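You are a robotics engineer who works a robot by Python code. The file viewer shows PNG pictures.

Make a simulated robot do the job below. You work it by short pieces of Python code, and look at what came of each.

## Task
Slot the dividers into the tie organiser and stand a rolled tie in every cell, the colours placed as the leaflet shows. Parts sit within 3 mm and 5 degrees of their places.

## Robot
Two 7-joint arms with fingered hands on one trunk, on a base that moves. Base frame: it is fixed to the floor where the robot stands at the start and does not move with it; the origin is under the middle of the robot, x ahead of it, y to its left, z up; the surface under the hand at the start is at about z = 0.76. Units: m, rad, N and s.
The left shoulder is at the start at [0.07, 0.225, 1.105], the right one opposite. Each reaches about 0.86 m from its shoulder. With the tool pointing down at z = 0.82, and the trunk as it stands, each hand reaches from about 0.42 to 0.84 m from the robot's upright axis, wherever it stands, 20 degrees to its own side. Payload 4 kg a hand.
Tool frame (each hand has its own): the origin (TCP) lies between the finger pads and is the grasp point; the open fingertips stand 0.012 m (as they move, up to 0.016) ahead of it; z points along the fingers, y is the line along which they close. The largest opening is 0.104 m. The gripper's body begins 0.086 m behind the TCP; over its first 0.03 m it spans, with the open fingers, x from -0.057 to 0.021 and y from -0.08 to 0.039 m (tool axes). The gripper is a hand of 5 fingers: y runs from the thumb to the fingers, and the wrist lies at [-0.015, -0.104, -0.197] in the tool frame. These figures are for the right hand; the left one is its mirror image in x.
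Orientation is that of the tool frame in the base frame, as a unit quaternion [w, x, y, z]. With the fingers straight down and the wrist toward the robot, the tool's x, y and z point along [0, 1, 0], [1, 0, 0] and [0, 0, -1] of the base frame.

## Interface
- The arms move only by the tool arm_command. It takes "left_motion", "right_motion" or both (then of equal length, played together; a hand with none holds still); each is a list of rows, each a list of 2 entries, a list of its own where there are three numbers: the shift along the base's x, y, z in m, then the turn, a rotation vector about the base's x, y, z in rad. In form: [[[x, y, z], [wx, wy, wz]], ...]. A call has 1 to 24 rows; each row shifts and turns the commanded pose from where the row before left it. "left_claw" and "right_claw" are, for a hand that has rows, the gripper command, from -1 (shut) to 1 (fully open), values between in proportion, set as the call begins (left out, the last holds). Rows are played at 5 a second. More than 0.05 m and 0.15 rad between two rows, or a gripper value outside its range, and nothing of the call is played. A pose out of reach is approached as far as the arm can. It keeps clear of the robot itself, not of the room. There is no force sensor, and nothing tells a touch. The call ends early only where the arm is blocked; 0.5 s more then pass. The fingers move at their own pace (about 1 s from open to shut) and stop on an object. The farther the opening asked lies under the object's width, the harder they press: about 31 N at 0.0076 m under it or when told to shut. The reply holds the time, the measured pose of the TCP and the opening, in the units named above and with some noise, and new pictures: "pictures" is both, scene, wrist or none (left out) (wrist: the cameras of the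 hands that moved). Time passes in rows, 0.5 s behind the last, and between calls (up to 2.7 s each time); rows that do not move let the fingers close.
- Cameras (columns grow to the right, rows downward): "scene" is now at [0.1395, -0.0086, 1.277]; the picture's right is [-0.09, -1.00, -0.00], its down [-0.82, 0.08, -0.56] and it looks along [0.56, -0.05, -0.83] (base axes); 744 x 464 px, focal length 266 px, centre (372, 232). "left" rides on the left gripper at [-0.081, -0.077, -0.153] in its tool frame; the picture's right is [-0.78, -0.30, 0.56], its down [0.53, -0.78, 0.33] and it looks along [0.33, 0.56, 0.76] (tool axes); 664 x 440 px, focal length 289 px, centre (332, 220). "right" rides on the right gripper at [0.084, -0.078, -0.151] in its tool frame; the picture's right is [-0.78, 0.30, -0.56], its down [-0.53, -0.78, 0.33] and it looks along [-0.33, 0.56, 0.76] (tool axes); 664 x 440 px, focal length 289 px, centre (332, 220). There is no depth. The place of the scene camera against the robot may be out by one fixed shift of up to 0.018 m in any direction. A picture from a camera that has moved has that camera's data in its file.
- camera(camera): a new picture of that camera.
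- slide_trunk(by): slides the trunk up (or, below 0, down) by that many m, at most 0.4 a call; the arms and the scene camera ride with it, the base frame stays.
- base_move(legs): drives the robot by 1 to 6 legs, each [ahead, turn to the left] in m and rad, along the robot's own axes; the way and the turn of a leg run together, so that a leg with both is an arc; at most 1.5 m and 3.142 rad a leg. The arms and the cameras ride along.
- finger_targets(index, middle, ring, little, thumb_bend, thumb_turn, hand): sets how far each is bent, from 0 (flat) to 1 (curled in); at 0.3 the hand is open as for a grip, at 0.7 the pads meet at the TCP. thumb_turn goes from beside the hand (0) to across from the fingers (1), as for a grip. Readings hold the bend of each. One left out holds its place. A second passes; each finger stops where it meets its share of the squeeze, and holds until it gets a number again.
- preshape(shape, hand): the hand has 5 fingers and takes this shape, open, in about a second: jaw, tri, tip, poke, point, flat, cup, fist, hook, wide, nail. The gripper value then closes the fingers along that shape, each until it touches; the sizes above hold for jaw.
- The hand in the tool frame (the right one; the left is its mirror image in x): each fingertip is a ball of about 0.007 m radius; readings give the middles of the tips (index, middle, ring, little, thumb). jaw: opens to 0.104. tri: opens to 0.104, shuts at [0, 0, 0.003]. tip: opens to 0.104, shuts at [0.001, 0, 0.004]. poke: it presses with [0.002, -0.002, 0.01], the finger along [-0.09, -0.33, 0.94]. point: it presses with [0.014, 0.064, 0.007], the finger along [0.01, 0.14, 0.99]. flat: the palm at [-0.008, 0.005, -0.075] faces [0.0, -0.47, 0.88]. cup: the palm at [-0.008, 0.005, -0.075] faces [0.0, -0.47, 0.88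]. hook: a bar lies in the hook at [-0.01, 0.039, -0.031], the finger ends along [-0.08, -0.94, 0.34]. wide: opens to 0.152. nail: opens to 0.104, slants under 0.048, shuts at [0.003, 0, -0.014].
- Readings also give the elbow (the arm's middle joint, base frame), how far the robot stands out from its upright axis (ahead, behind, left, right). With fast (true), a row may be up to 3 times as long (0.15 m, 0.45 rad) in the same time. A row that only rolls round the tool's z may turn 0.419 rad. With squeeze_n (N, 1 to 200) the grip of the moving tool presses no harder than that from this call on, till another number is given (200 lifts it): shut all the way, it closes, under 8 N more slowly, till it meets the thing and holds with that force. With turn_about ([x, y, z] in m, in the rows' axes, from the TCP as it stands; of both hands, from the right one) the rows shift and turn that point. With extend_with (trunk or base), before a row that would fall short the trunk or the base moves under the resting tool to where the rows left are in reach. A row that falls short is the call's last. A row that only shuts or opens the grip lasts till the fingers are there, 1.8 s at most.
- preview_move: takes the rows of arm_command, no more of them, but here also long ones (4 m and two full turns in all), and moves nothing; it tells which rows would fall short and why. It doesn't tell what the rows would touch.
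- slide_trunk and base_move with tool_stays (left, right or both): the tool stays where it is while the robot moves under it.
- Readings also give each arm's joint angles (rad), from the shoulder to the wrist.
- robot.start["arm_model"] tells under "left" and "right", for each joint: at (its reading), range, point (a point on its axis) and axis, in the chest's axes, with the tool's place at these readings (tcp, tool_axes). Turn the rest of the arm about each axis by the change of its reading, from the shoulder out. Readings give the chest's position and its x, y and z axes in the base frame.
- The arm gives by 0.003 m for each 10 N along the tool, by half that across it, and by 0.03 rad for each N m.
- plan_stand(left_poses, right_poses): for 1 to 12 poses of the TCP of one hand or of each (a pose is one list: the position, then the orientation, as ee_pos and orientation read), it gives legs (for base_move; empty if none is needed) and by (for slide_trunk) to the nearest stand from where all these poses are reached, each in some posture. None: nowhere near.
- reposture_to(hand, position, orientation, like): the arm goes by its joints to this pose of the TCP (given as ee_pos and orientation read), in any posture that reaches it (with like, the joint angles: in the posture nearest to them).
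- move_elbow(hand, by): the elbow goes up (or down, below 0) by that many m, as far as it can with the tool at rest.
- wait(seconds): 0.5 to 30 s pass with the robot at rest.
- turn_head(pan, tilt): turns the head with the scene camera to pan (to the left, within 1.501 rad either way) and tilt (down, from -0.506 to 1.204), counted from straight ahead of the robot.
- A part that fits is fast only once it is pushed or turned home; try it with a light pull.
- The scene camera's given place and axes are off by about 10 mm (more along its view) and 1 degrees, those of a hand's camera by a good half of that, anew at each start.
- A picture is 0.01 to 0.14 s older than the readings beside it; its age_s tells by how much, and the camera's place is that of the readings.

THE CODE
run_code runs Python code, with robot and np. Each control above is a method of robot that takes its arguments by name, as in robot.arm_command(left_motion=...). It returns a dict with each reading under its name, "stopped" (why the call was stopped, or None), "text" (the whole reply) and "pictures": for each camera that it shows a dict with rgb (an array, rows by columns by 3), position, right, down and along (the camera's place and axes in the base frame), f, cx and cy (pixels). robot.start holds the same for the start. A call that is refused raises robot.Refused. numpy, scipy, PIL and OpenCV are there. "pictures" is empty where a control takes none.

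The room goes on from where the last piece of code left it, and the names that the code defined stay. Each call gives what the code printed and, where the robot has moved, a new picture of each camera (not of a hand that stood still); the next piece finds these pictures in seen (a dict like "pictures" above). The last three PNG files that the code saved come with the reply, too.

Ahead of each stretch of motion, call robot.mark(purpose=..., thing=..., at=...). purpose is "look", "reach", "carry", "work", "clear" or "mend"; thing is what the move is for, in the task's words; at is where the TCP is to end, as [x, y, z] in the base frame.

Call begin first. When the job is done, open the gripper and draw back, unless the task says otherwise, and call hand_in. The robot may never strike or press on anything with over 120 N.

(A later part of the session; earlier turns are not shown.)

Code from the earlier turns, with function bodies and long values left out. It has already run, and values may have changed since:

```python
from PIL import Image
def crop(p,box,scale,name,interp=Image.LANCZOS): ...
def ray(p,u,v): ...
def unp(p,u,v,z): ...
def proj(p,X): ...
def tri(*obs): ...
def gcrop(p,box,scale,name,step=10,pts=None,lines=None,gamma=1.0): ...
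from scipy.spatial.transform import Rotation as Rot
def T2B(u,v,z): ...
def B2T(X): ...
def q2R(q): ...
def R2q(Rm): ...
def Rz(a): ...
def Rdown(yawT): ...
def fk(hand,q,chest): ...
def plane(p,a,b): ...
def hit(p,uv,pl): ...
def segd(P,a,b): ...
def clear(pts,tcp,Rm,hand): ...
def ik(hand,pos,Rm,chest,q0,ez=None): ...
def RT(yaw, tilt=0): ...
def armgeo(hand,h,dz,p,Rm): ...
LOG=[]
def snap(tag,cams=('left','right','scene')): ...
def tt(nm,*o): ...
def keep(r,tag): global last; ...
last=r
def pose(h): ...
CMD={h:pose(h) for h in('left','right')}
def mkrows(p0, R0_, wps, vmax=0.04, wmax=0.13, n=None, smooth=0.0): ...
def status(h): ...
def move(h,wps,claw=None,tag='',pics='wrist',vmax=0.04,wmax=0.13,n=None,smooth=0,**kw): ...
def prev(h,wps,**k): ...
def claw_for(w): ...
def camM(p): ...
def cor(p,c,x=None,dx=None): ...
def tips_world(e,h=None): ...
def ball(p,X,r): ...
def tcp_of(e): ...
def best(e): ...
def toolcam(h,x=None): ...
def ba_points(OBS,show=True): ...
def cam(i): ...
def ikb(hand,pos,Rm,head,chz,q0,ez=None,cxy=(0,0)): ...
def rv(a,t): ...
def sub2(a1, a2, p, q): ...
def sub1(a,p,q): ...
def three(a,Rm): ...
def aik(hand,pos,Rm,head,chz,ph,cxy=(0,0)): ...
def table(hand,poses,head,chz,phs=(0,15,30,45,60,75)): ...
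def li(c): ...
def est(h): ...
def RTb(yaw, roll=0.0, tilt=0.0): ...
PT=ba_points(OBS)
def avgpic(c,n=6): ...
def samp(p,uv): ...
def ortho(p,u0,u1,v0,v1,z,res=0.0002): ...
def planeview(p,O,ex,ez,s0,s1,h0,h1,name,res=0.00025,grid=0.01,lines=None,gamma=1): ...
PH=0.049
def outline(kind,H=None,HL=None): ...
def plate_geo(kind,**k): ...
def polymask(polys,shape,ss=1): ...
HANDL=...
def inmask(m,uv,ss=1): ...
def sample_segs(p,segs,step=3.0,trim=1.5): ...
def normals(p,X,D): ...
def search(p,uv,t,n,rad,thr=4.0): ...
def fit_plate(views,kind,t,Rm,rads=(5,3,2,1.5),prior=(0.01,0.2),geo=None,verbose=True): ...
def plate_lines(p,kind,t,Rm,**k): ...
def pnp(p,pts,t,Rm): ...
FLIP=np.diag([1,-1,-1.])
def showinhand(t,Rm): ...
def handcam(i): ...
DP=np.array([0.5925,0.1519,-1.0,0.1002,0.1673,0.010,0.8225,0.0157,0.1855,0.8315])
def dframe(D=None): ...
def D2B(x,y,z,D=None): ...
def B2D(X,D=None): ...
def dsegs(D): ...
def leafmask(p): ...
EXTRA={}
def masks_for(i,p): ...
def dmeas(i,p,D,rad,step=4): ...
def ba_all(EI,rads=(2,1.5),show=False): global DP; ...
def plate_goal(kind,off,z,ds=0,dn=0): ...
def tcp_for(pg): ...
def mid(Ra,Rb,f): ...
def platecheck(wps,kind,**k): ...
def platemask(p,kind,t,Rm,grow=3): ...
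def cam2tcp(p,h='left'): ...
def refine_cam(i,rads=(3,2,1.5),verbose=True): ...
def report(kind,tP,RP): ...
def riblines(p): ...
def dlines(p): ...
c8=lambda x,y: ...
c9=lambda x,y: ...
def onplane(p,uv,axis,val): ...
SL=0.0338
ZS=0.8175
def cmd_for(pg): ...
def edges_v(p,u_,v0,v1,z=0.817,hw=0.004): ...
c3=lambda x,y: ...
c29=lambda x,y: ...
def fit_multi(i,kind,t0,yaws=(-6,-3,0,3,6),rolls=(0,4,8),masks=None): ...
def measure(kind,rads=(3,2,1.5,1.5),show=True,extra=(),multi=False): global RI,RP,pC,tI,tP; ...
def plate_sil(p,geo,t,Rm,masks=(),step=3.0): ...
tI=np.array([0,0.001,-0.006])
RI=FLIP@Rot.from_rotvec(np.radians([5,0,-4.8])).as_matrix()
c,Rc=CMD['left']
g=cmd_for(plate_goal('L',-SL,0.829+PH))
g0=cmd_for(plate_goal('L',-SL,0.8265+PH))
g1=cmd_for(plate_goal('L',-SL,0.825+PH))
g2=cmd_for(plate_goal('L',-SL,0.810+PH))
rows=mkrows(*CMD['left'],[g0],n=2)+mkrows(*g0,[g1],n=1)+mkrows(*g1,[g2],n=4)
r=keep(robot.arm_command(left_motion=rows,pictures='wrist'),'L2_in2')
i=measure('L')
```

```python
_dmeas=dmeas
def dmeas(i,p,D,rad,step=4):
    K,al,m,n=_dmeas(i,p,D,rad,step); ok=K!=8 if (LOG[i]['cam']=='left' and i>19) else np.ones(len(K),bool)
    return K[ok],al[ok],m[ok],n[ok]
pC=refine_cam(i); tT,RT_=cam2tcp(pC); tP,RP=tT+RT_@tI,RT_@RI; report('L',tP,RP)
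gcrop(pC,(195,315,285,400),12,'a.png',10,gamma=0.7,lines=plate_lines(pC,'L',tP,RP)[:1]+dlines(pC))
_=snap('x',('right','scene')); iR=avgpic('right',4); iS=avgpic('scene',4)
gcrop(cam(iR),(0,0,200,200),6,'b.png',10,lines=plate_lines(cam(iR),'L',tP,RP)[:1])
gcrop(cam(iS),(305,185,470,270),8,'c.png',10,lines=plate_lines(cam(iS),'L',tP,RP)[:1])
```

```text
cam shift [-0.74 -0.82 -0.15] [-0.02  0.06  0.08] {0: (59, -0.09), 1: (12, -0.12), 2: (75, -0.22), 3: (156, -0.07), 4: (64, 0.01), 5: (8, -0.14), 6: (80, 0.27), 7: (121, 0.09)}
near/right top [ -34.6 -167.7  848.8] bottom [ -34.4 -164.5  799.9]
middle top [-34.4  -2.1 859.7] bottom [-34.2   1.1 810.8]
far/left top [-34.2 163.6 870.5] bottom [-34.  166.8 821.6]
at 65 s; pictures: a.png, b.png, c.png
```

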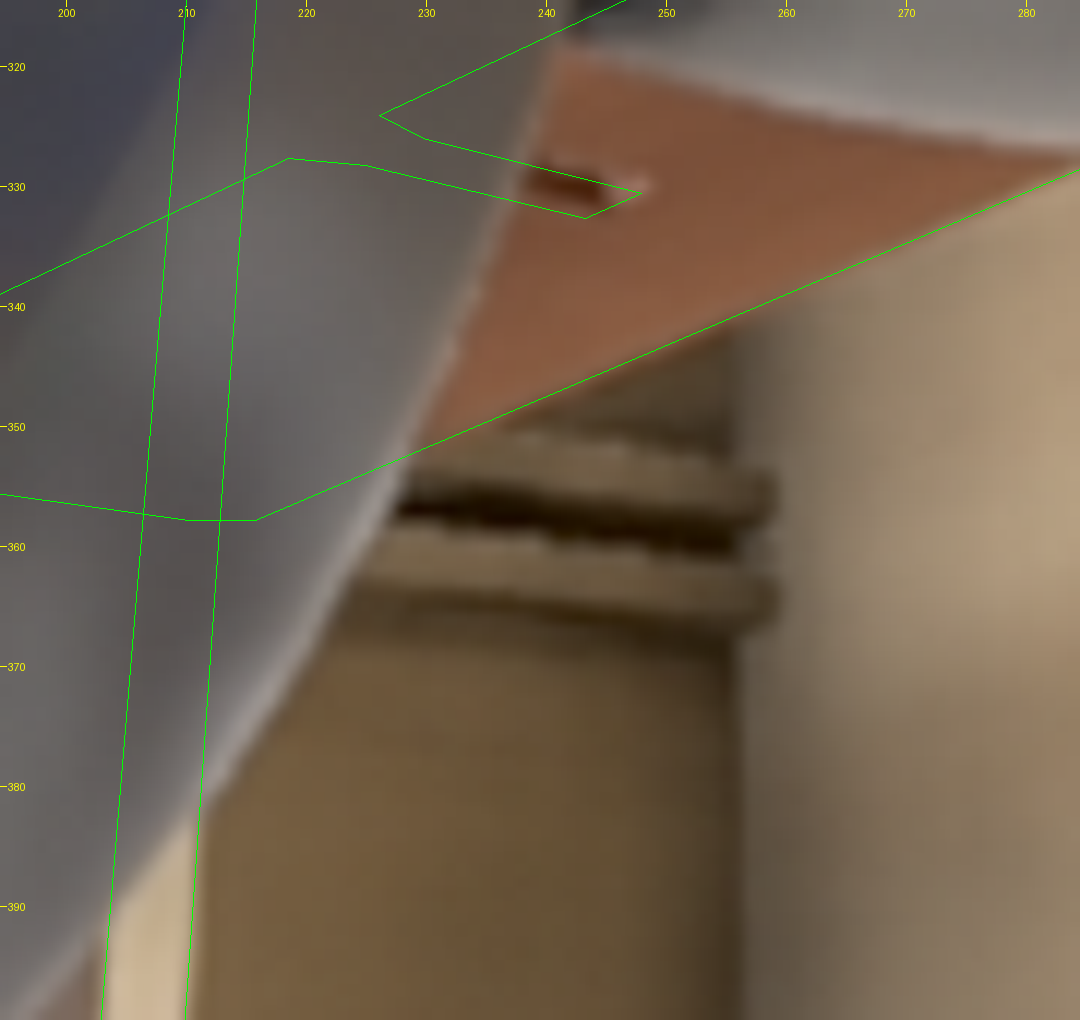

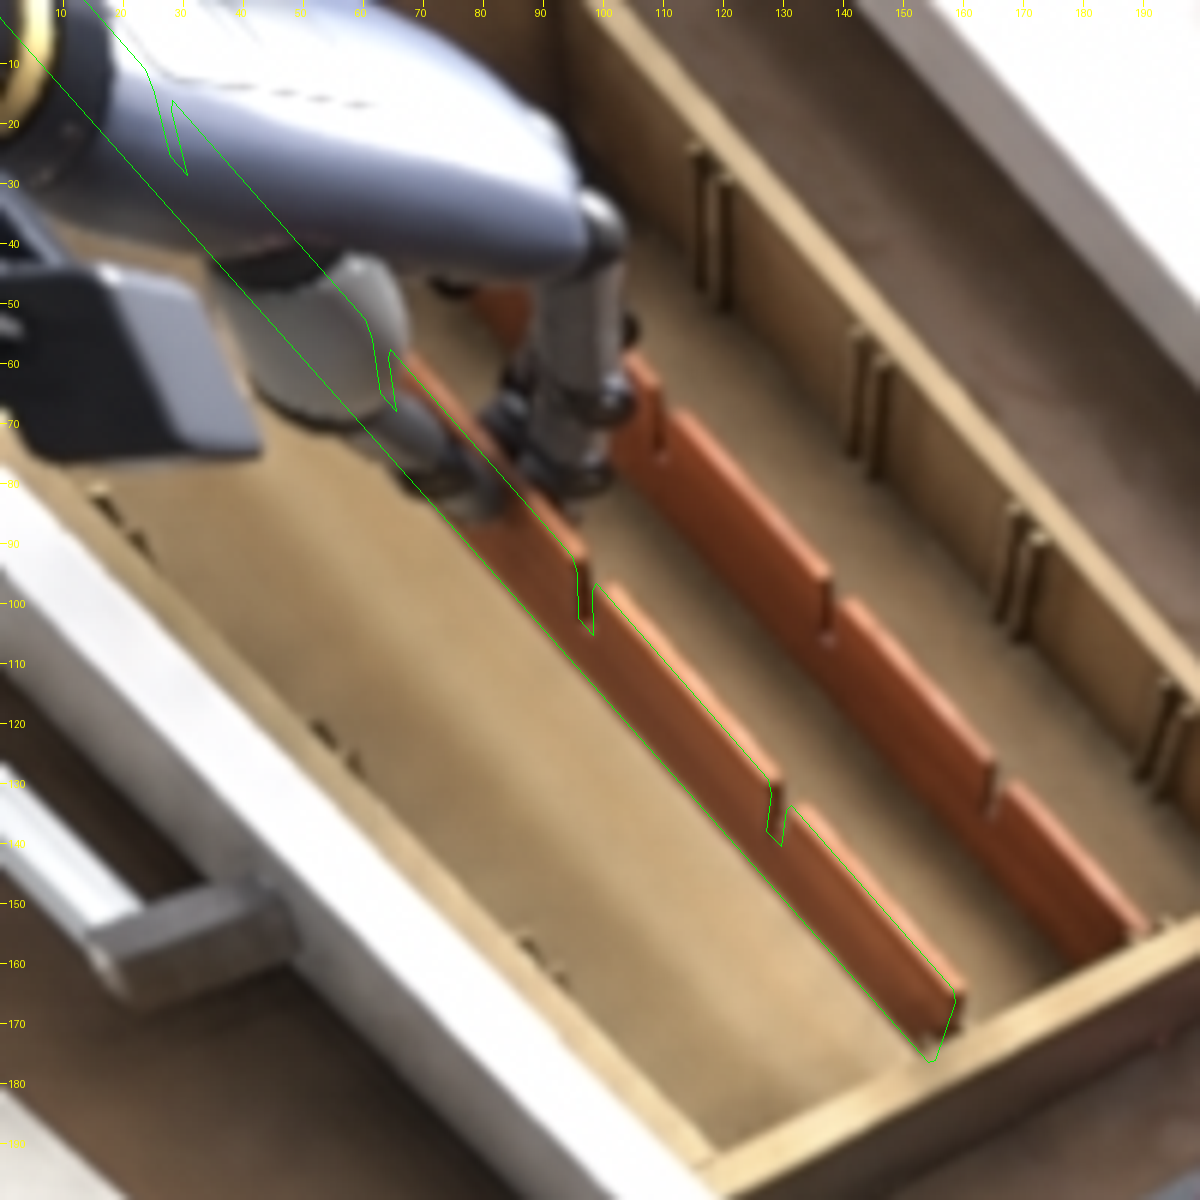

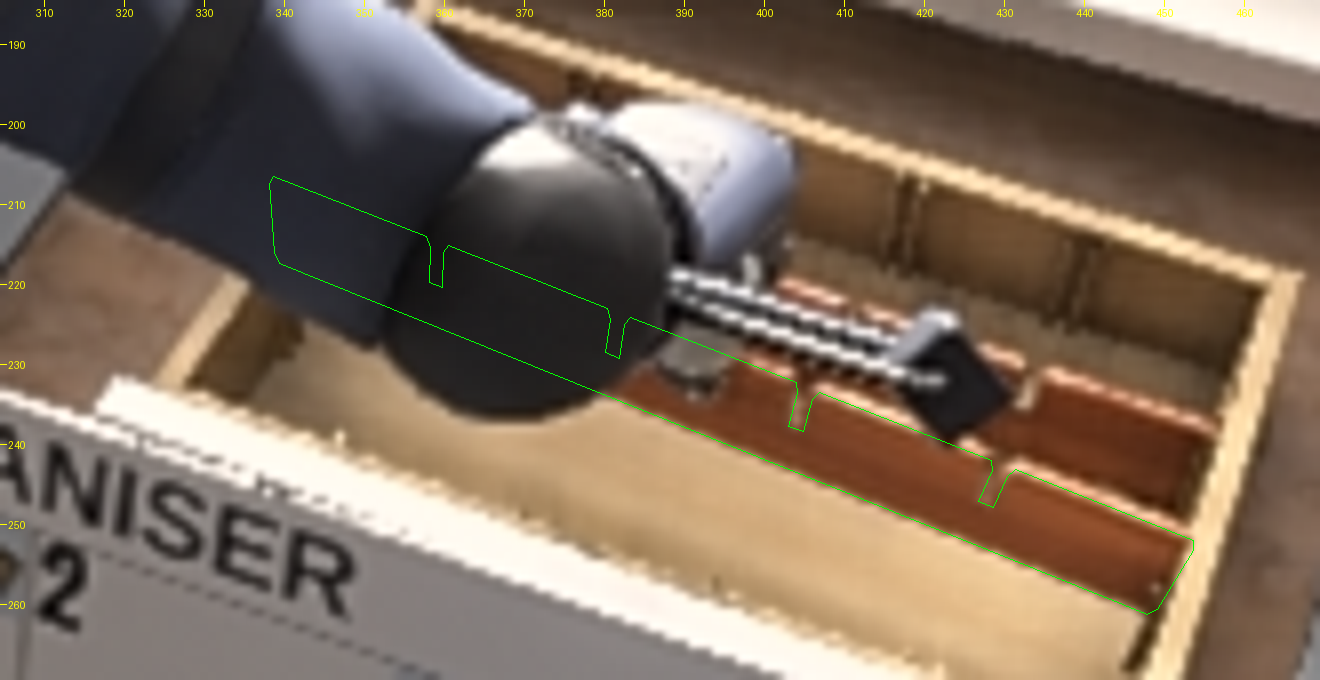

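```python
o,Rd=dframe()
g0=cmd_for((tP+Rd@[0,-0.0017,0.001],RP)); g2=cmd_for(plate_goal('L',-SL-0.0003,0.799+PH,ds=-0.0009))
rows=mkrows(*CMD['left'],[g0],n=2)+mkrows(*g0,[g2],n=6)
r=keep(robot.arm_command(left_motion=rows,pictures='wrist'),'L2_in3'); CMD['left']=g2; status('left')
i=measure('L')
gcrop(pC,(195,315,285,400),12,'b.png',10,gamma=0.7)
```

```text
left T [0.5568 0.1518 0.8415] err [-1.1 -0.6  2.2] rot err deg [ 0.19 -0.32  0.27] open 0.0002 
   elbow [0.3594 0.4205 1.2001] leaf clr [0.176 0.065 0.07  0.109] q [1.36, 0.953, -2.098, 1.955, 0.218, -1.012, 1.967] chest z 1.2522 stopped None
n [179] med res 0.54 sd mm [0.21 0.47 0.89] deg [0.18 0.35 0.17]
scores [0.82, 0.82, 0.82, 0.65, 0.63]
n [274] med res 0.1 sd mm [0.17 0.34 0.63] deg [0.09 0.25 0.13]
score 0.82
in hand mm [ 0.59  1.73 -7.18] rot deg (roll,pitch,yaw in plate axes) [ 6.95 -0.67 -3.59]
cam shift [-1.02 -0.07 -0.74] [ 0.02 -0.02  0.05] {0: (65, -0.04), 2: (71, -0.23), 3: (159, -0.05), 4: (70, 0.03), 6: (76, 0.2), 7: (117, 0.05)}
near/right top [ -34.5 -164.4  857.5] bottom [ -34.4 -167.4  808.6]
middle top [-34.4   1.3 847.3] bottom [-34.3  -1.7 798.4]
far/left top [-34.3 167.  837.1] bottom [-34.3 164.  788.2]
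tcp seen - cmd [-0.5855  0.1604  0.743 ] [ 0.17 -0.34  0.24]
at 67 s; pictures: scene, left, a.png, b.png
```

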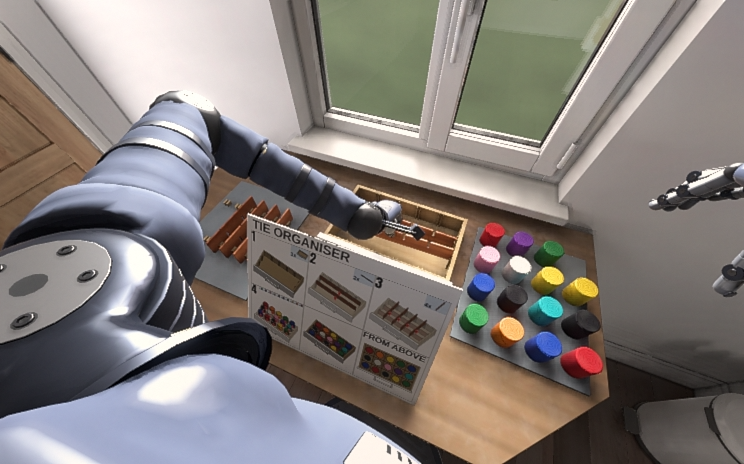

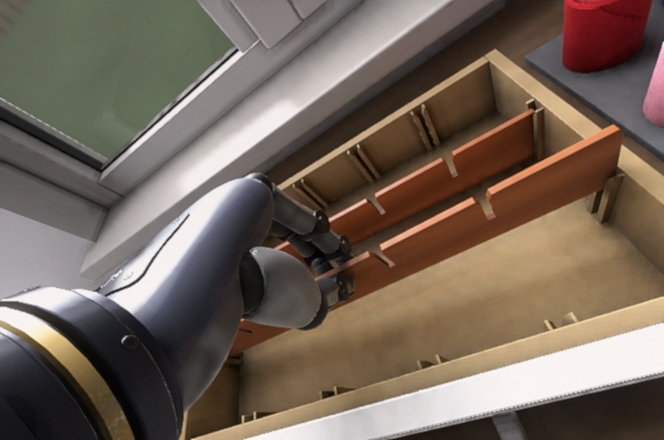

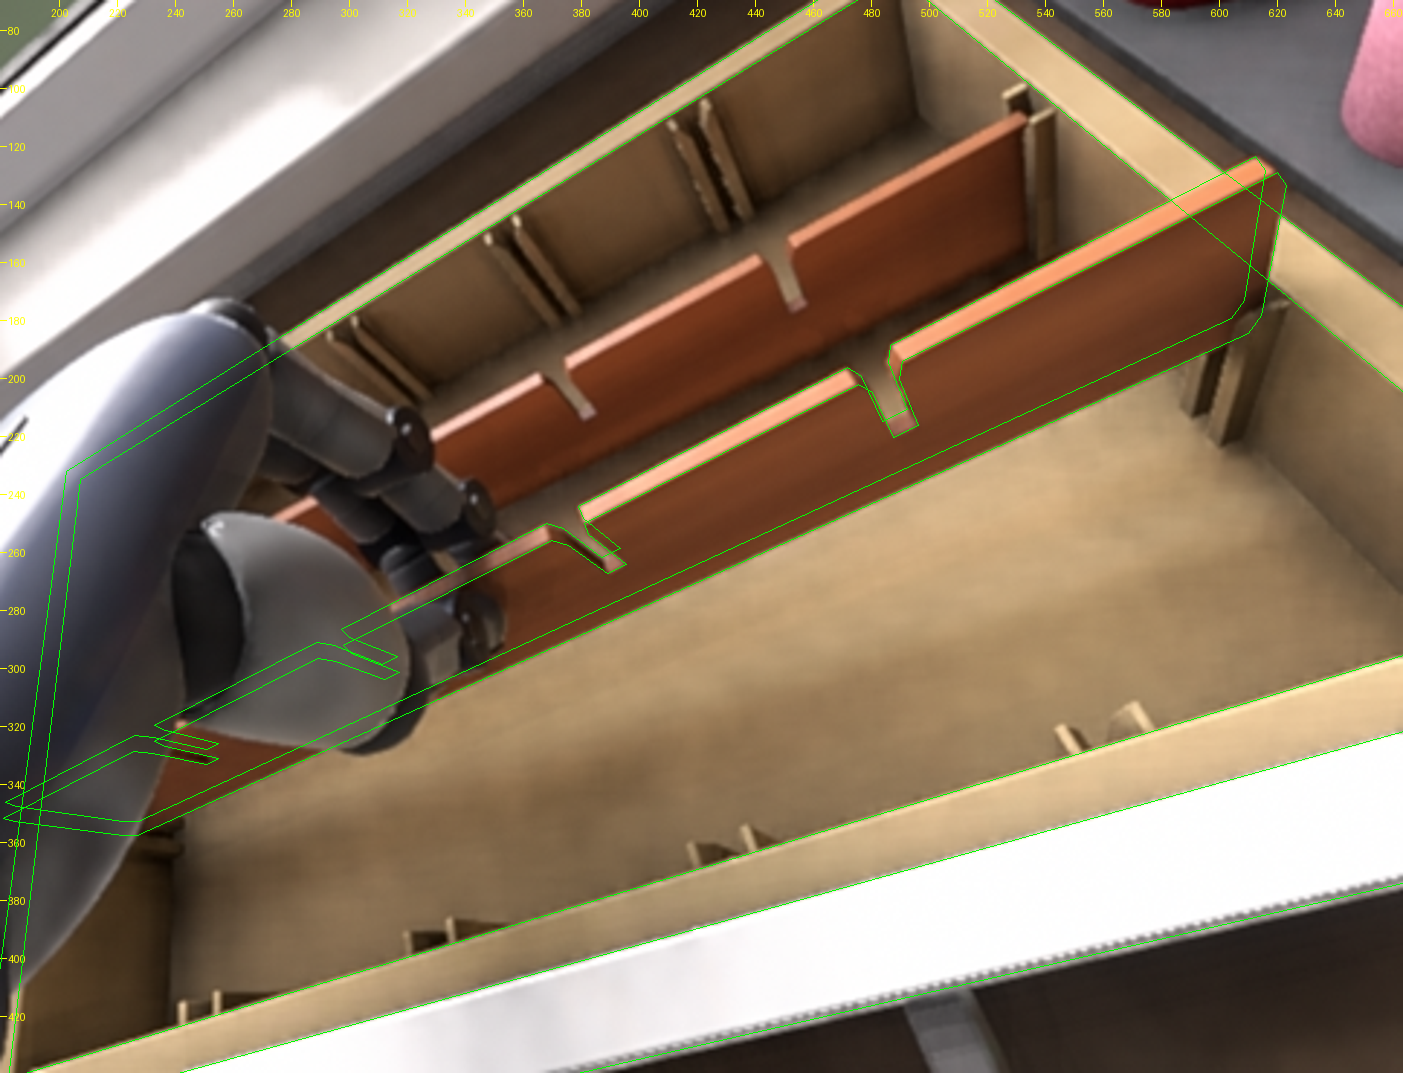

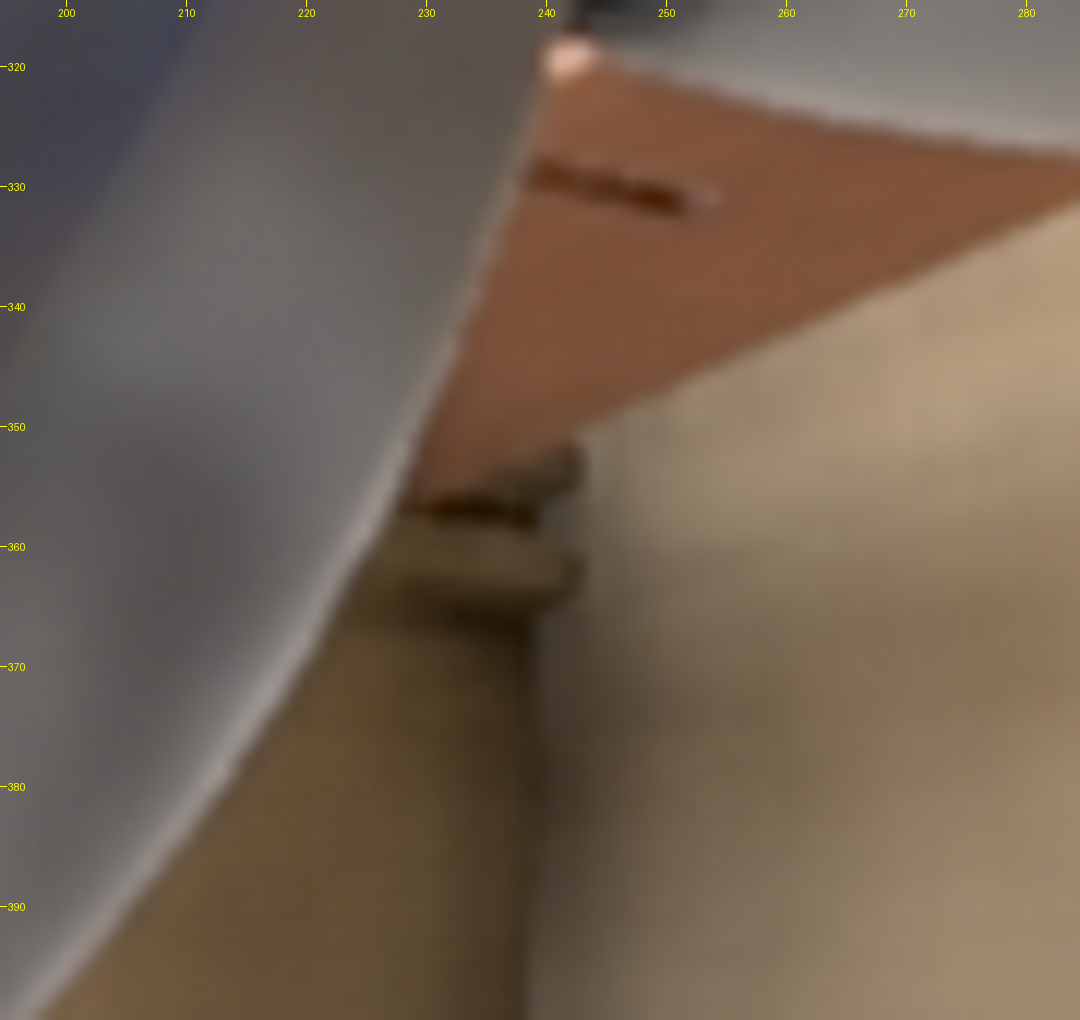

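```python
g1=cmd_for(plate_goal('L',-SL-0.0004,0.790+PH,ds=-0.0003)); g2=cmd_for(plate_goal('L',-SL-0.0004,0.8162,ds=-0.0003))
robot.mark(purpose='work',thing='second long divider',at=g2[0].tolist())
rows=mkrows(*CMD['left'],[g1],n=3)+mkrows(*g1,[g2],n=5)
r=keep(robot.arm_command(left_motion=rows,pictures='wrist'),'L2_home'); CMD['left']=g2; status('left')
i=measure('L')
```

```text
left T [0.5575 0.1508 0.8109] err [-0.6 -0.5  2.8] rot err deg [-0.04 -0.38  0.42] open 0.0002 
   elbow [0.3712 0.4005 1.1847] leaf clr [0.161 0.059 0.075 0.126] q [1.307, 0.873, -2.119, 1.873, 0.188, -1.044, 1.995] chest z 1.2537 stopped None
n [266] med res 0.23 sd mm [0.12 0.38 0.68] deg [0.12 0.24 0.12]
scores [0.68, 0.62, 0.5, 0.45, 0.42]
n [252] med res 0.15 sd mm [0.27 0.48 0.83] deg [0.13 0.34 0.19]
score 0.68
in hand mm [ 2.34  4.4  -1.45] rot deg (roll,pitch,yaw in plate axes) [ 8.16 -0.59 -3.84]
cam shift [-0.86 -0.36 -0.3 ] [-0.03 -0.04 -0.04] {0: (74, -0.01), 2: (97, -0.24), 3: (141, -0.04), 4: (80, -0.0), 6: (97, 0.27), 7: (107, 0.05)}
near/right top [ -30.9 -165.   813. ] bottom [ -31.9 -165.2  764. ]
middle top [-30.5   1.  812.1] bottom [-31.5   0.8 763.1]
far/left top [-30.  167.  811.2] bottom [-31.  166.8 762.2]
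tcp seen - cmd [-0.105  -0.4446  2.0843] [-0.04 -0.38  0.33]
at 69 s; pictures: scene, left, a.png
```

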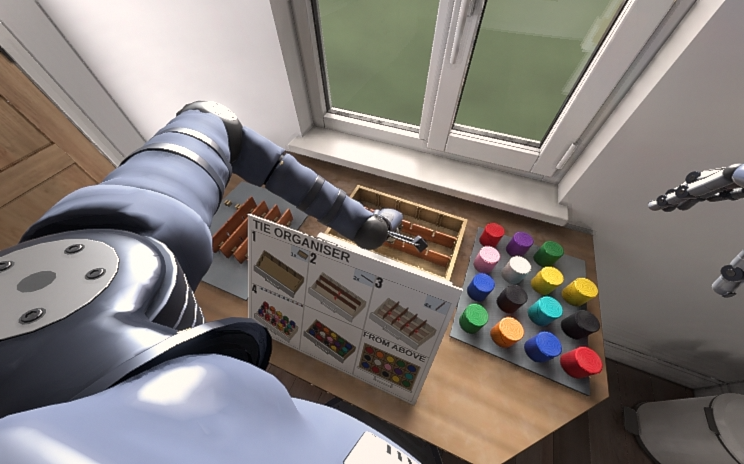

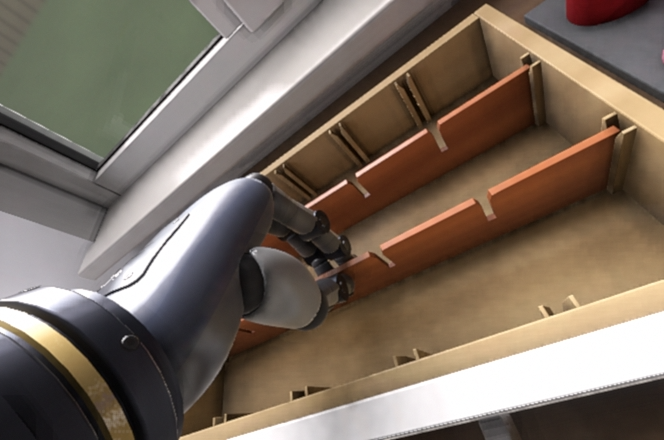

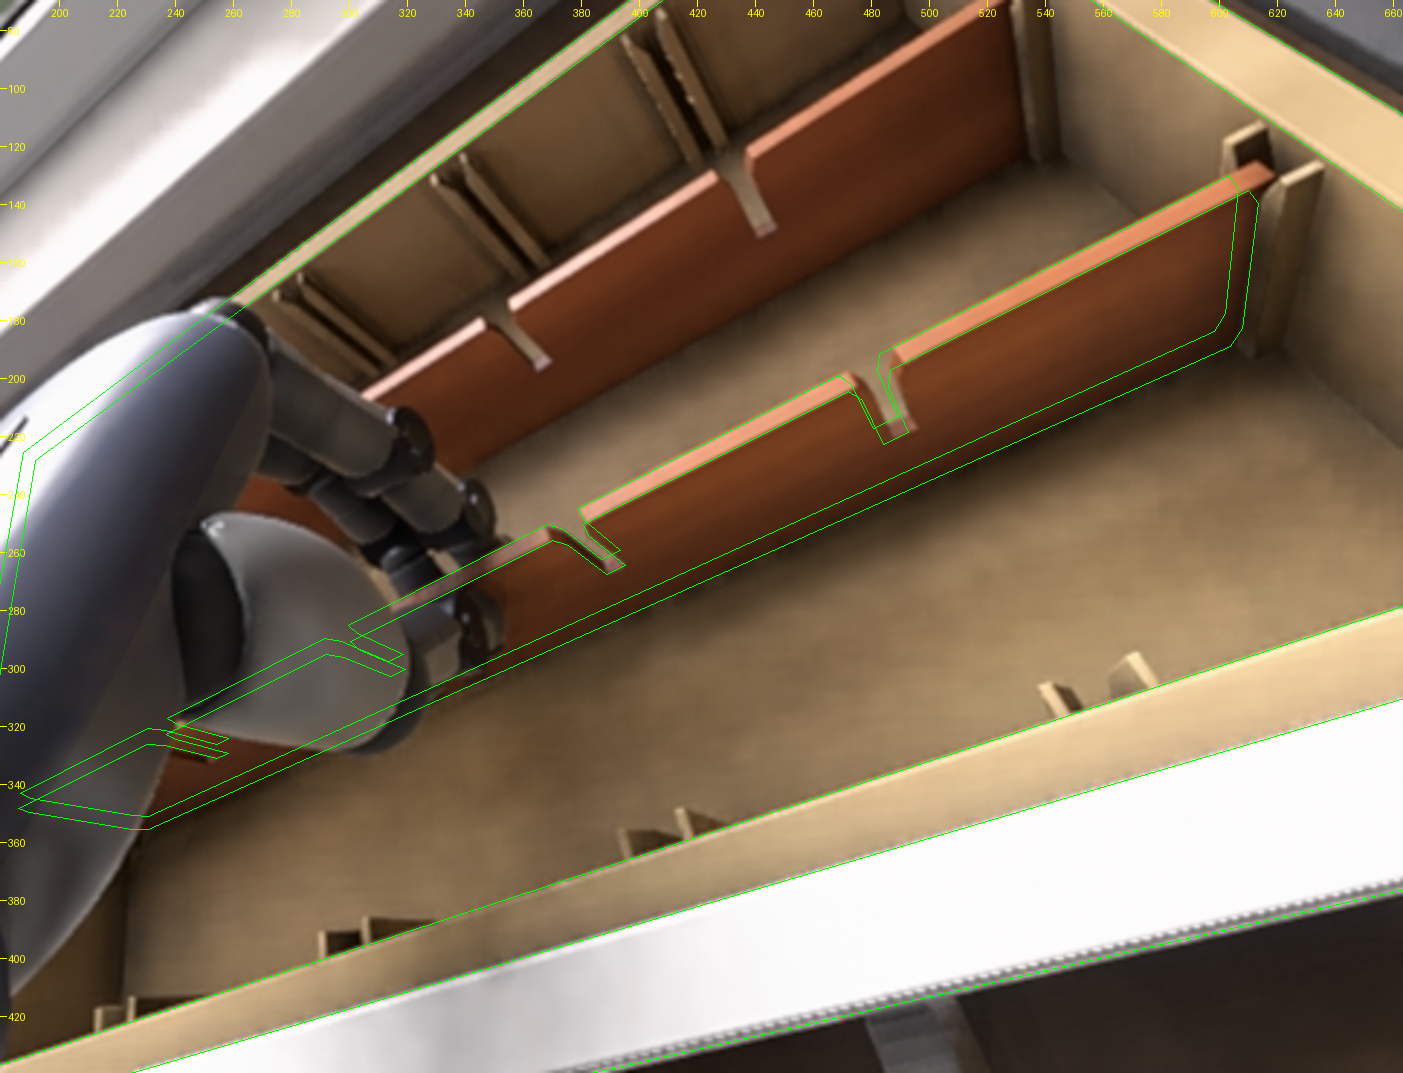

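```python
def dview(p,u,name,v0=-0.175,v1=0.12,z0=0.765,z1=0.83,res=0.00022):
    o,Rd=dframe(); return planeview(p,D2B(u,0,0),-Rd[:,1],np.array([0,0,1.]),-v1,-v0,z0,z1,name,res=res,gamma=0.8)
def stack(ims,name): Image.fromarray(np.vstack([np.array(Image.open(n)) for n in ims])).save(name)
dview(pC,DP[3]-0.0045,'t1.png'); dview(pC,SL-0.0022,'t2.png'); dview(pC,-SL-0.0026,'t3.png')
o,Rd=dframe(); planeview(pC,D2B(0,0,0.8212),-Rd[:,1],Rd[:,0],-0.12,0.175,-0.115,-0.08,'t4.png',res=0.00022)
stack(['t1.png','t2.png','t3.png','t4.png'],'a.png')
import os
for n in ('t1.png','t2.png','t3.png','t4.png'): os.remove(n)
```

```text
at 69 s; pictures: a.png
```

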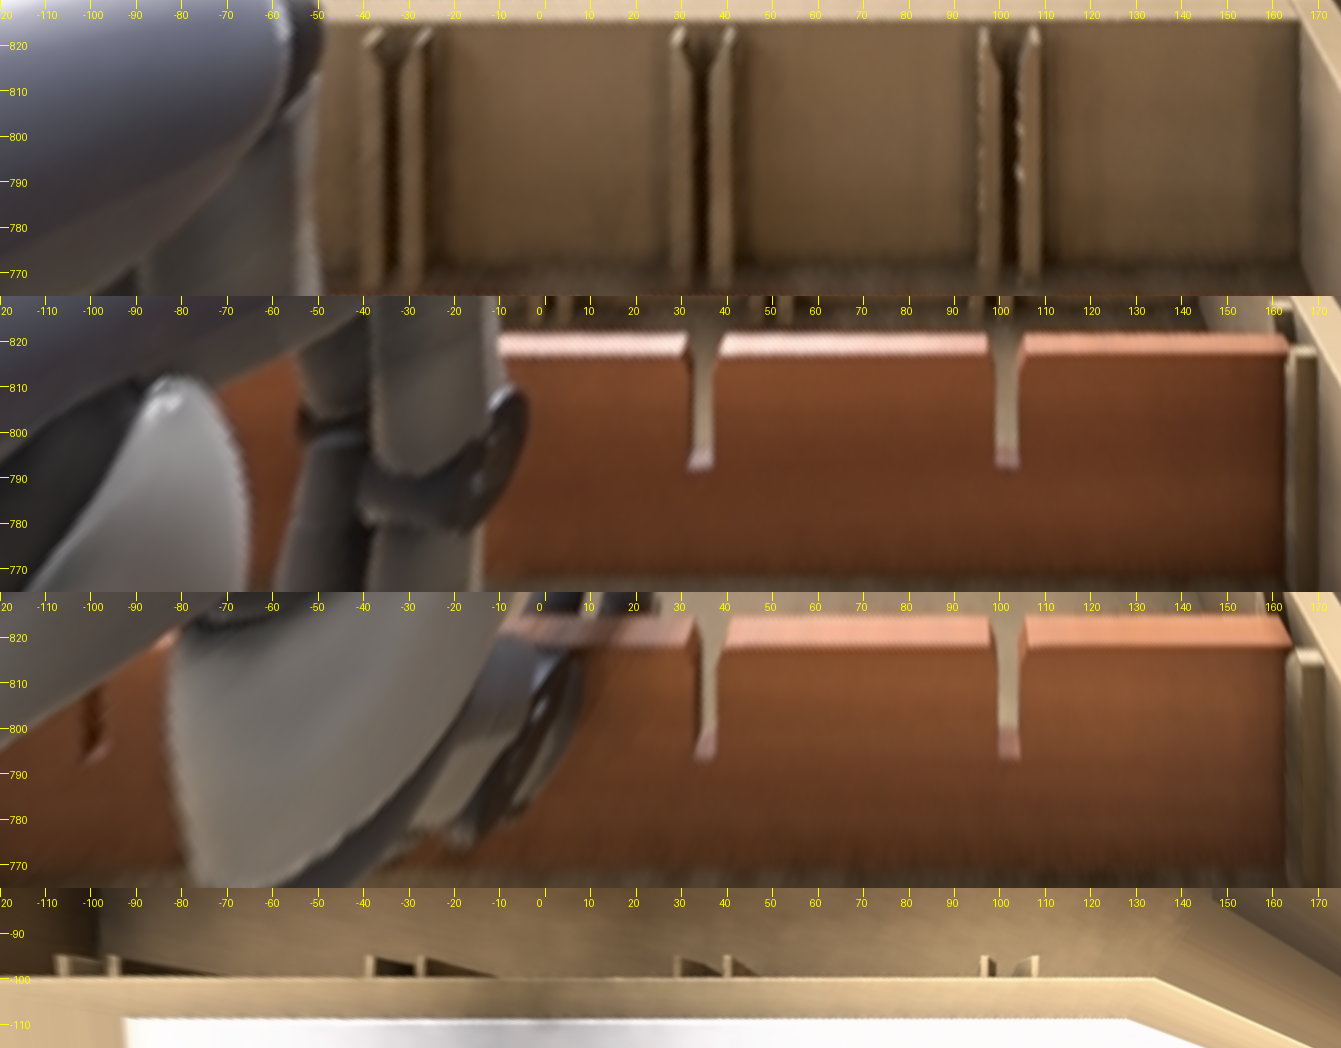

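```python
c,Rc=CMD['left']
robot.mark(purpose='clear',thing='second long divider',at=(c+[0,0,0.05]).tolist())
r=move('left',[(c+[0,0,0.0015],Rc)],claw=claw_for(0.016),tag='L2_rel',n=2,pics=None)
SV=[-0.1022,-0.0345,0.0332,0.1010]
def spick(k):
    a,b=PT['S%df'%k],PT['S%dn'%k]; m=B2T((a+b)/2); d=B2T(a-b); return m,np.degrees(np.arctan2(d[1],d[0]))
m,yw=spick(1); print(m,yw)
Rg=RTb(-90+yw+3.0,-3.0); tg=T2B(m[0]-0.0003,m[1]+0.0008,0.8115)
robot.mark(purpose='reach',thing='first short divider',at=tg.tolist())
wps=[(c+T2B(0.004,0,0.05),Rc),(T2B(0.58,0.27,0.90),mid(Rc,Rg,0.35)),(T2B(0.53,0.42,0.90),mid(Rc,Rg,0.85)),(T2B(0.445,0.475,0.885),Rg),(tg+[0,0,0.03],Rg)]
r=move('left',wps,tag='S1_hover',smooth=1,vmax=0.04,wmax=0.13,pics='both')
i=li('left'); p=cam(i)
for u_ in (0.36,0.39): print(u_,edges_v(p,u_,0.46,0.58))
print(B2T(est('left')[0]))
```

```text
left T [0.5581 0.1504 0.8093] err [-0.  -0.9 -0.3] rot err deg [-0.12 -0.31  0.26] open 0.0169 
   elbow [0.3712 0.4011 1.1804] leaf clr [0.161 0.061 0.078 0.127] q [1.306, 0.871, -2.119, 1.869, 0.188, -1.042, 1.995] chest z 1.2541 stopped None
[0.4353 0.4756 0.8175] 1.2528902209715316
left T [0.4352 0.4787 0.8397] err [ 0.2  2.3 -1.8] rot err deg [-0.38  0.13  0.19] open 0.0169 
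   elbow [0.2153 0.5209 1.2356] leaf clr [0.27  0.19  0.182 0.164] q [1.349, 1.489, -2.145, 1.175, 2.709, -1.131, -2.189] chest z 1.2536 stopped None
0.36 [(0.5722, 7.3), (0.5679, 13.4), (0.5637, -12.9), (0.5578, -4.7), (0.5352, 2.3), (0.5337, 3.3), (0.5253, 2.3), (0.5174, -9.3), (0.4954, 1.9), (0.4765, 1.6), (0.4722, -5.0)]
0.39 [(0.5686, 14.8), (0.5643, -10.7), (0.5292, 1.6), (0.527, 3.7), (0.518, -7.2), (0.4728, -3.2)]
[0.4359 0.4792 0.8403]
at 74 s; pictures: scene, left
```

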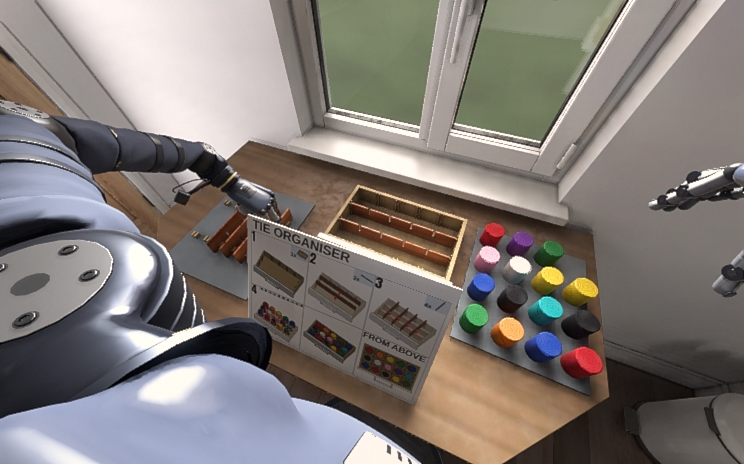

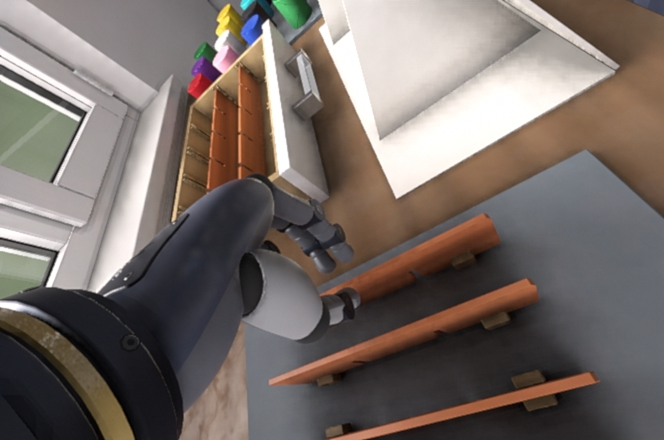

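```python
tg=T2B(m[0]-0.0003,0.4757,0.8115)
r=move('left',[(tg+[0,0,0.015],Rg),(tg,Rg)],tag='S1_down',vmax=0.01,pics=None)
r=move('left',[(tg,Rg)],claw=-1,tag='S1_grip',n=2,pics=None); print(r['left_fingertips'])
robot.mark(purpose='carry',thing='first short divider',at=D2B(0,SV[0],0.811).tolist())
r=move('left',[(tg+[0,0,0.018],Rg),(tg+T2B(0.01,0,0.08),Rg)],tag='S1_lift',vmax=0.02); print(r['left_fingertips'])
i=avgpic('left',4); tI,RI=fit_multi(i,'S',[0,0.001,-0.006]); showinhand(tI,RI)
gcrop(handcam(i),(200,130,560,400),3.8,'a.png',20,lines=plate_lines(handcam(i),'S',tI,RI))
```

```text
left T [0.4334 0.4755 0.811 ] err [-1.5 -0.2 -0.5] rot err deg [-0.29  0.27  0.42] open 0.0169 
   elbow [0.2318 0.5165 1.2189] leaf clr [0.253 0.178 0.19  0.162] q [1.122, 1.429, -2.004, 1.114, 2.782, -1.1, -2.262] chest z 1.2539 stopped None
left T [0.4335 0.4751 0.8113] err [-1.5 -0.6 -0.2] rot err deg [-0.29  0.27  0.42] open 0.0 
   elbow [0.2318 0.5165 1.2189] leaf clr [0.254 0.179 0.19  0.162] q [1.124, 1.431, -2.005, 1.115, 2.782, -1.098, -2.262] chest z 1.2539 stopped None
[[-0.0088, 0.0052, 0.0042], [0.0073, 0.0061, 0.0044], [0.0245, -0.0068, -0.0616], [0.0366, -0.009, -0.0679], [0.0008, -0.0071, 0.0019]]
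left T [0.4453 0.4765 0.8917] err [0.4 0.8 0.2] rot err deg [-0.27  0.16  0.42] open 0.0 
   elbow [0.1951 0.5254 1.2418] leaf clr [0.289 0.209 0.167 0.161] q [1.271, 1.578, -1.862, 1.26, 2.532, -1.211, -2.018] chest z 1.2539 stopped None
[[-0.0088, 0.0052, 0.0042], [0.0073, 0.0061, 0.0044], [0.0253, -0.0052, -0.0658], [0.0373, -0.0059, -0.0702], [0.0008, -0.0071, 0.0019]]
scores [0.72, 0.72, 0.72, 0.72, 0.7]
in hand mm [-0.07  0.63 -5.8 ] rot deg (roll,pitch,yaw in plate axes) [ 4.75 -1.89 -3.71]
at 79 s; pictures: scene, left, a.png
```

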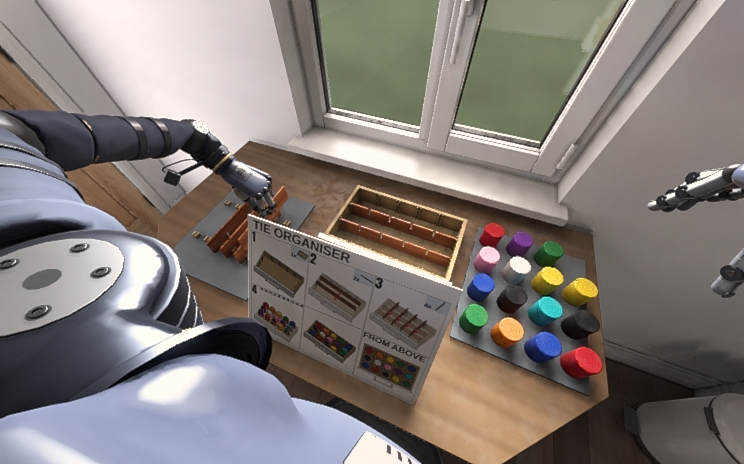

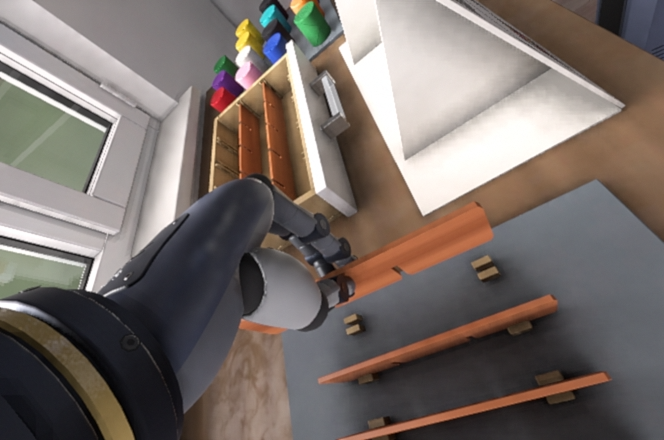

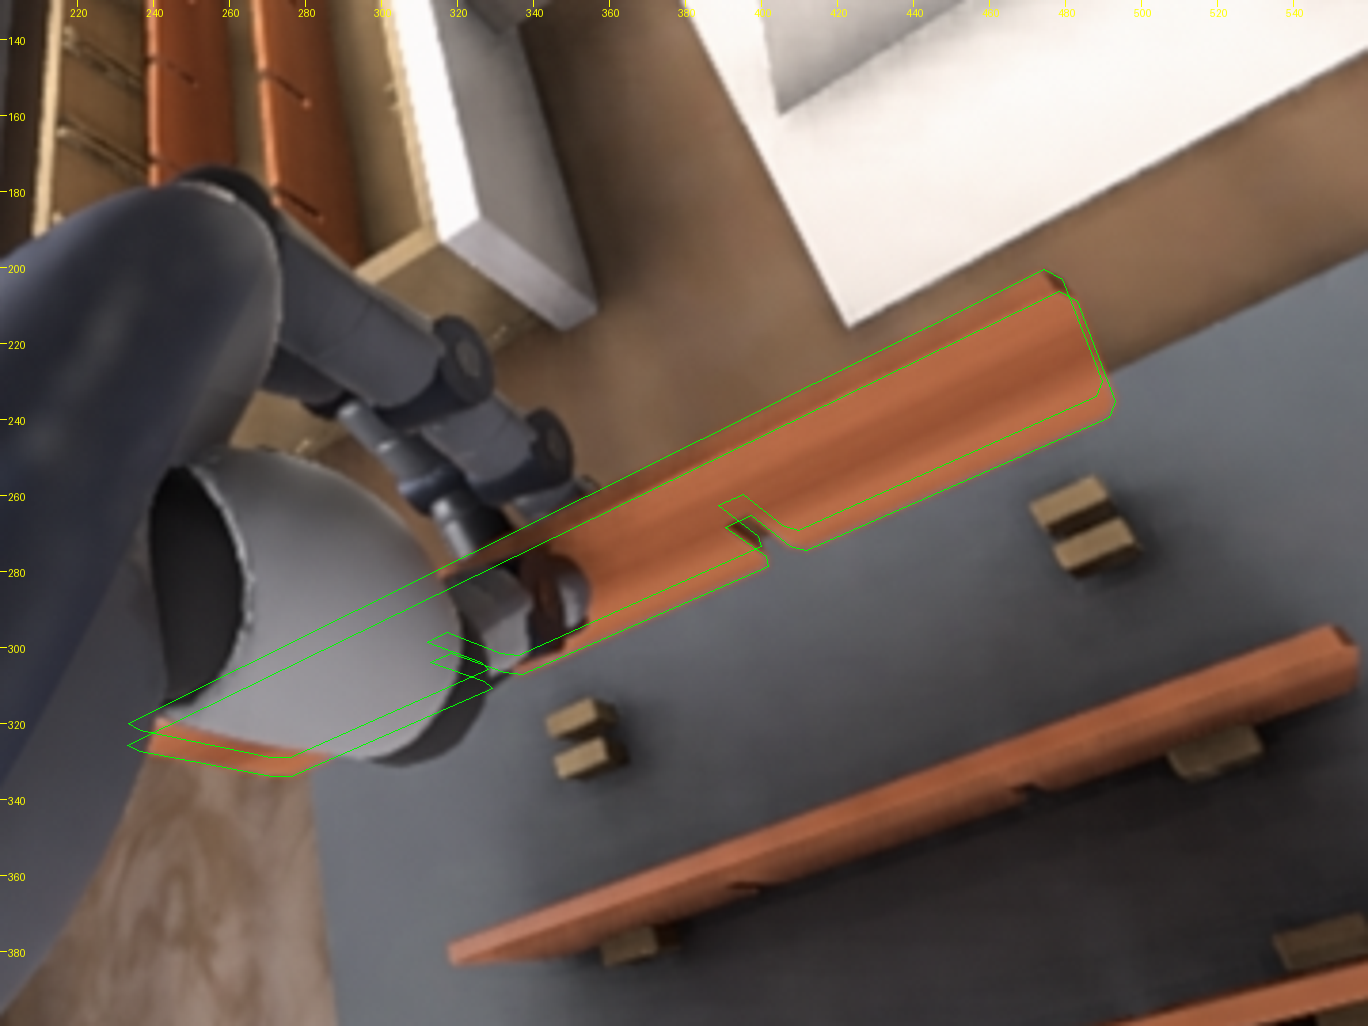

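```python
def handmask_other(p,h='left'):
    t,Rm=pose(h); sg=1 if h=='left' else -1
    B_=[([0,0.008,0.002],0.011),([0.01*sg,0.02,-0.01],0.018),([0.01*sg,0.03,-0.04],0.024),([0,-0.01,0.002],0.011),([0,-0.025,-0.025],0.014),([0.02*sg,0.01,-0.07],0.04),([0.01*sg,-0.035,-0.075],0.03),([0.015*sg,-0.04,-0.12],0.042),([0.015*sg,-0.075,-0.16],0.04),([0.015*sg,-0.104,-0.197],0.045),([-0.095*sg,-0.09,-0.175],0.03),([-0.05*sg,-0.09,-0.175],0.015)]
    M=[np.array(ball(p,t+Rm@np.array(c),r_)) for c,r_ in B_]
    W=t+Rm@np.array([0.015*sg,-0.104,-0.197]);E=np.array(last[h+'_elbow'])
    return M+[np.array(ball(p,W+(E-W)*f_,0.05)) for f_ in np.linspace(0,0.8,8)]
def measure2(kind,name='b.png'):
    global tP,RP,tI,RI
    iL=li('left'); views=[(pC,[HANDL],1)]
    _=snap('m2',('right',)); iR=avgpic('right',4); p=cam(iR); hm=handmask_other(p); EXTRA[iR]=hm+[platemask(p,kind,tP,RP,2)]
    pR=refine_cam(iR,verbose=False); views.append((pR,hm,1.0))
    tP,RP=fit_plate(views,kind,tP,RP,rads=(2,1.5,1.5)); tT,RT_=cam2tcp(pC); tI,RI=RT_.T@(tP-tT),RT_.T@RP; showinhand(tI,RI); report(kind,tP,RP)
    uv=proj(pR,tP); u0,v0=int(max(0,uv[0]-90)),int(max(0,uv[1]-60)); gcrop(pR,(u0,v0,u0+180,v0+130),7,name,10,lines=plate_lines(pR,kind,tP,RP)[1:])
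g=tcp_for(plate_goal('S',SV[0],0.829+PH)); Rs=CMD['left'][1]
wps=[(T2B(0.56,0.40,0.90),mid(Rs,g[1],0.4)),(T2B(0.595,0.25,0.90),g[1]),(g[0]+[0,0,0.02],g[1]),g]
platecheck(wps,'S',smooth=1,vmax=0.04,wmax=0.12)
for ph in (0,15,30): print(ph,[(cl.round(3),round(E[2],3),q.round(2)) for q,mg,cl,cc,E in aik('left',*tcp_for(plate_goal('S',SV[0],ZS)),-0.524,1.254,ph) if q[5]<0])
r=move('left',wps,tag='S1_over',smooth=1,vmax=0.04,wmax=0.12)
i=measure('S',rads=(4,3,2,1.5)); measure2('S')
```

```text
[0.466 0.462 0.893] umin 0.367 umax 0.565 zmin 0.847 cam-leaf 0.175
[0.494 0.443 0.895] umin 0.396 umax 0.594 zmin 0.849 cam-leaf 0.162
[0.527 0.422 0.898] umin 0.429 umax 0.627 zmin 0.852 cam-leaf 0.155
[0.554 0.396 0.899] umin 0.456 umax 0.653 zmin 0.854 cam-leaf 0.152
[0.569 0.362 0.9  ] umin 0.471 umax 0.668 zmin 0.855 cam-leaf 0.144
[0.578 0.323 0.9  ] umin 0.480 umax 0.677 zmin 0.856 cam-leaf 0.138
[0.587 0.285 0.9  ] umin 0.488 umax 0.685 zmin 0.856 cam-leaf 0.143
[0.593 0.246 0.9  ] umin 0.494 umax 0.691 zmin 0.856 cam-leaf 0.148
[0.594 0.207 0.898] umin 0.496 umax 0.693 zmin 0.855 cam-leaf 0.148
[0.593 0.168 0.897] umin 0.495 umax 0.692 zmin 0.854 cam-leaf 0.146
[0.593 0.128 0.895] umin 0.494 umax 0.691 zmin 0.852 cam-leaf 0.143
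[0.592 0.089 0.894] umin 0.494 umax 0.690 zmin 0.850 cam-leaf 0.141
[0.591 0.06  0.887] umin 0.493 umax 0.690 zmin 0.844 cam-leaf 0.138
[0.591 0.05  0.872] umin 0.493 umax 0.690 zmin 0.829 cam-leaf 0.134
0 [(array([0.1  , 0.098, 0.249, 0.164]), np.float64(1.121), array([ 1.05,  0.67, -1.5 ,  1.16,  2.04, -0.8 , -1.21]))]
15 [(array([0.141, 0.133, 0.249, 0.164]), np.float64(1.158), array([ 1.23,  0.66, -1.83,  1.16,  2.36, -0.68, -1.34]))]
30 [(array([0.176, 0.16 , 0.249, 0.164]), np.float64(1.192), array([ 1.39,  0.6 , -2.14,  1.16,  2.74, -0.6 , -1.55]))]
left T [0.5906 0.0487 0.8742] err [-0.5 -1.2  2. ] rot err deg [-0.06 -0.27  0.22] open 0.0 
   elbow [0.4061 0.3581 1.2049] leaf clr [0.185 0.174 0.241 0.149] q [1.4, 0.728, -1.922, 1.321, 2.356, -0.67, -1.223] chest z 1.2553 stopped None
n [126] med res 0.1 sd mm [0.22 0.35 0.61] deg [0.19 0.4  0.16]
score 0.77
in hand mm [-0.04  0.22 -5.79] rot deg (roll,pitch,yaw in plate axes) [ 4.65 -1.82 -4.9 ]
cam shift [ 0.32  1.5  -0.32] [ 0.05  0.02 -0.1 ] {0: (37, -0.24), 2: (33, -0.07), 3: (81, 0.05), 4: (38, 0.24), 6: (33, -0.02), 10: (5, -0.67)}
near/right top [-98.1 -99.2 878.9] bottom [-98.  -99.2 829.9]
middle top [   0.2 -101.2  879.3] bottom [   0.4 -101.3  830.3]
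far/left top [  98.6 -103.2  879.7] bottom [  98.8 -103.3  830.7]
tcp seen - cmd [0.2703 0.6032 1.36  ] [ 0.04 -0.25  0.01]
n [126, 65] med res 0.12 sd mm [0.15 0.09 0.22] deg [0.11 0.19 0.06]
in hand mm [ 0.12  0.08 -6.03] rot deg (roll,pitch,yaw in plate axes) [ 4.57 -1.57 -4.98]
near/right top [-98.  -98.9 879.6] bottom [-98.  -99.  830.6]
middle top [   0.4 -101.   879.5] bottom [   0.4 -101.2  830.5]
far/left top [  98.8 -103.2  879.5] bottom [  98.8 -103.3  830.5]
at 82 s; pictures: scene, left, a.png, b.png
```

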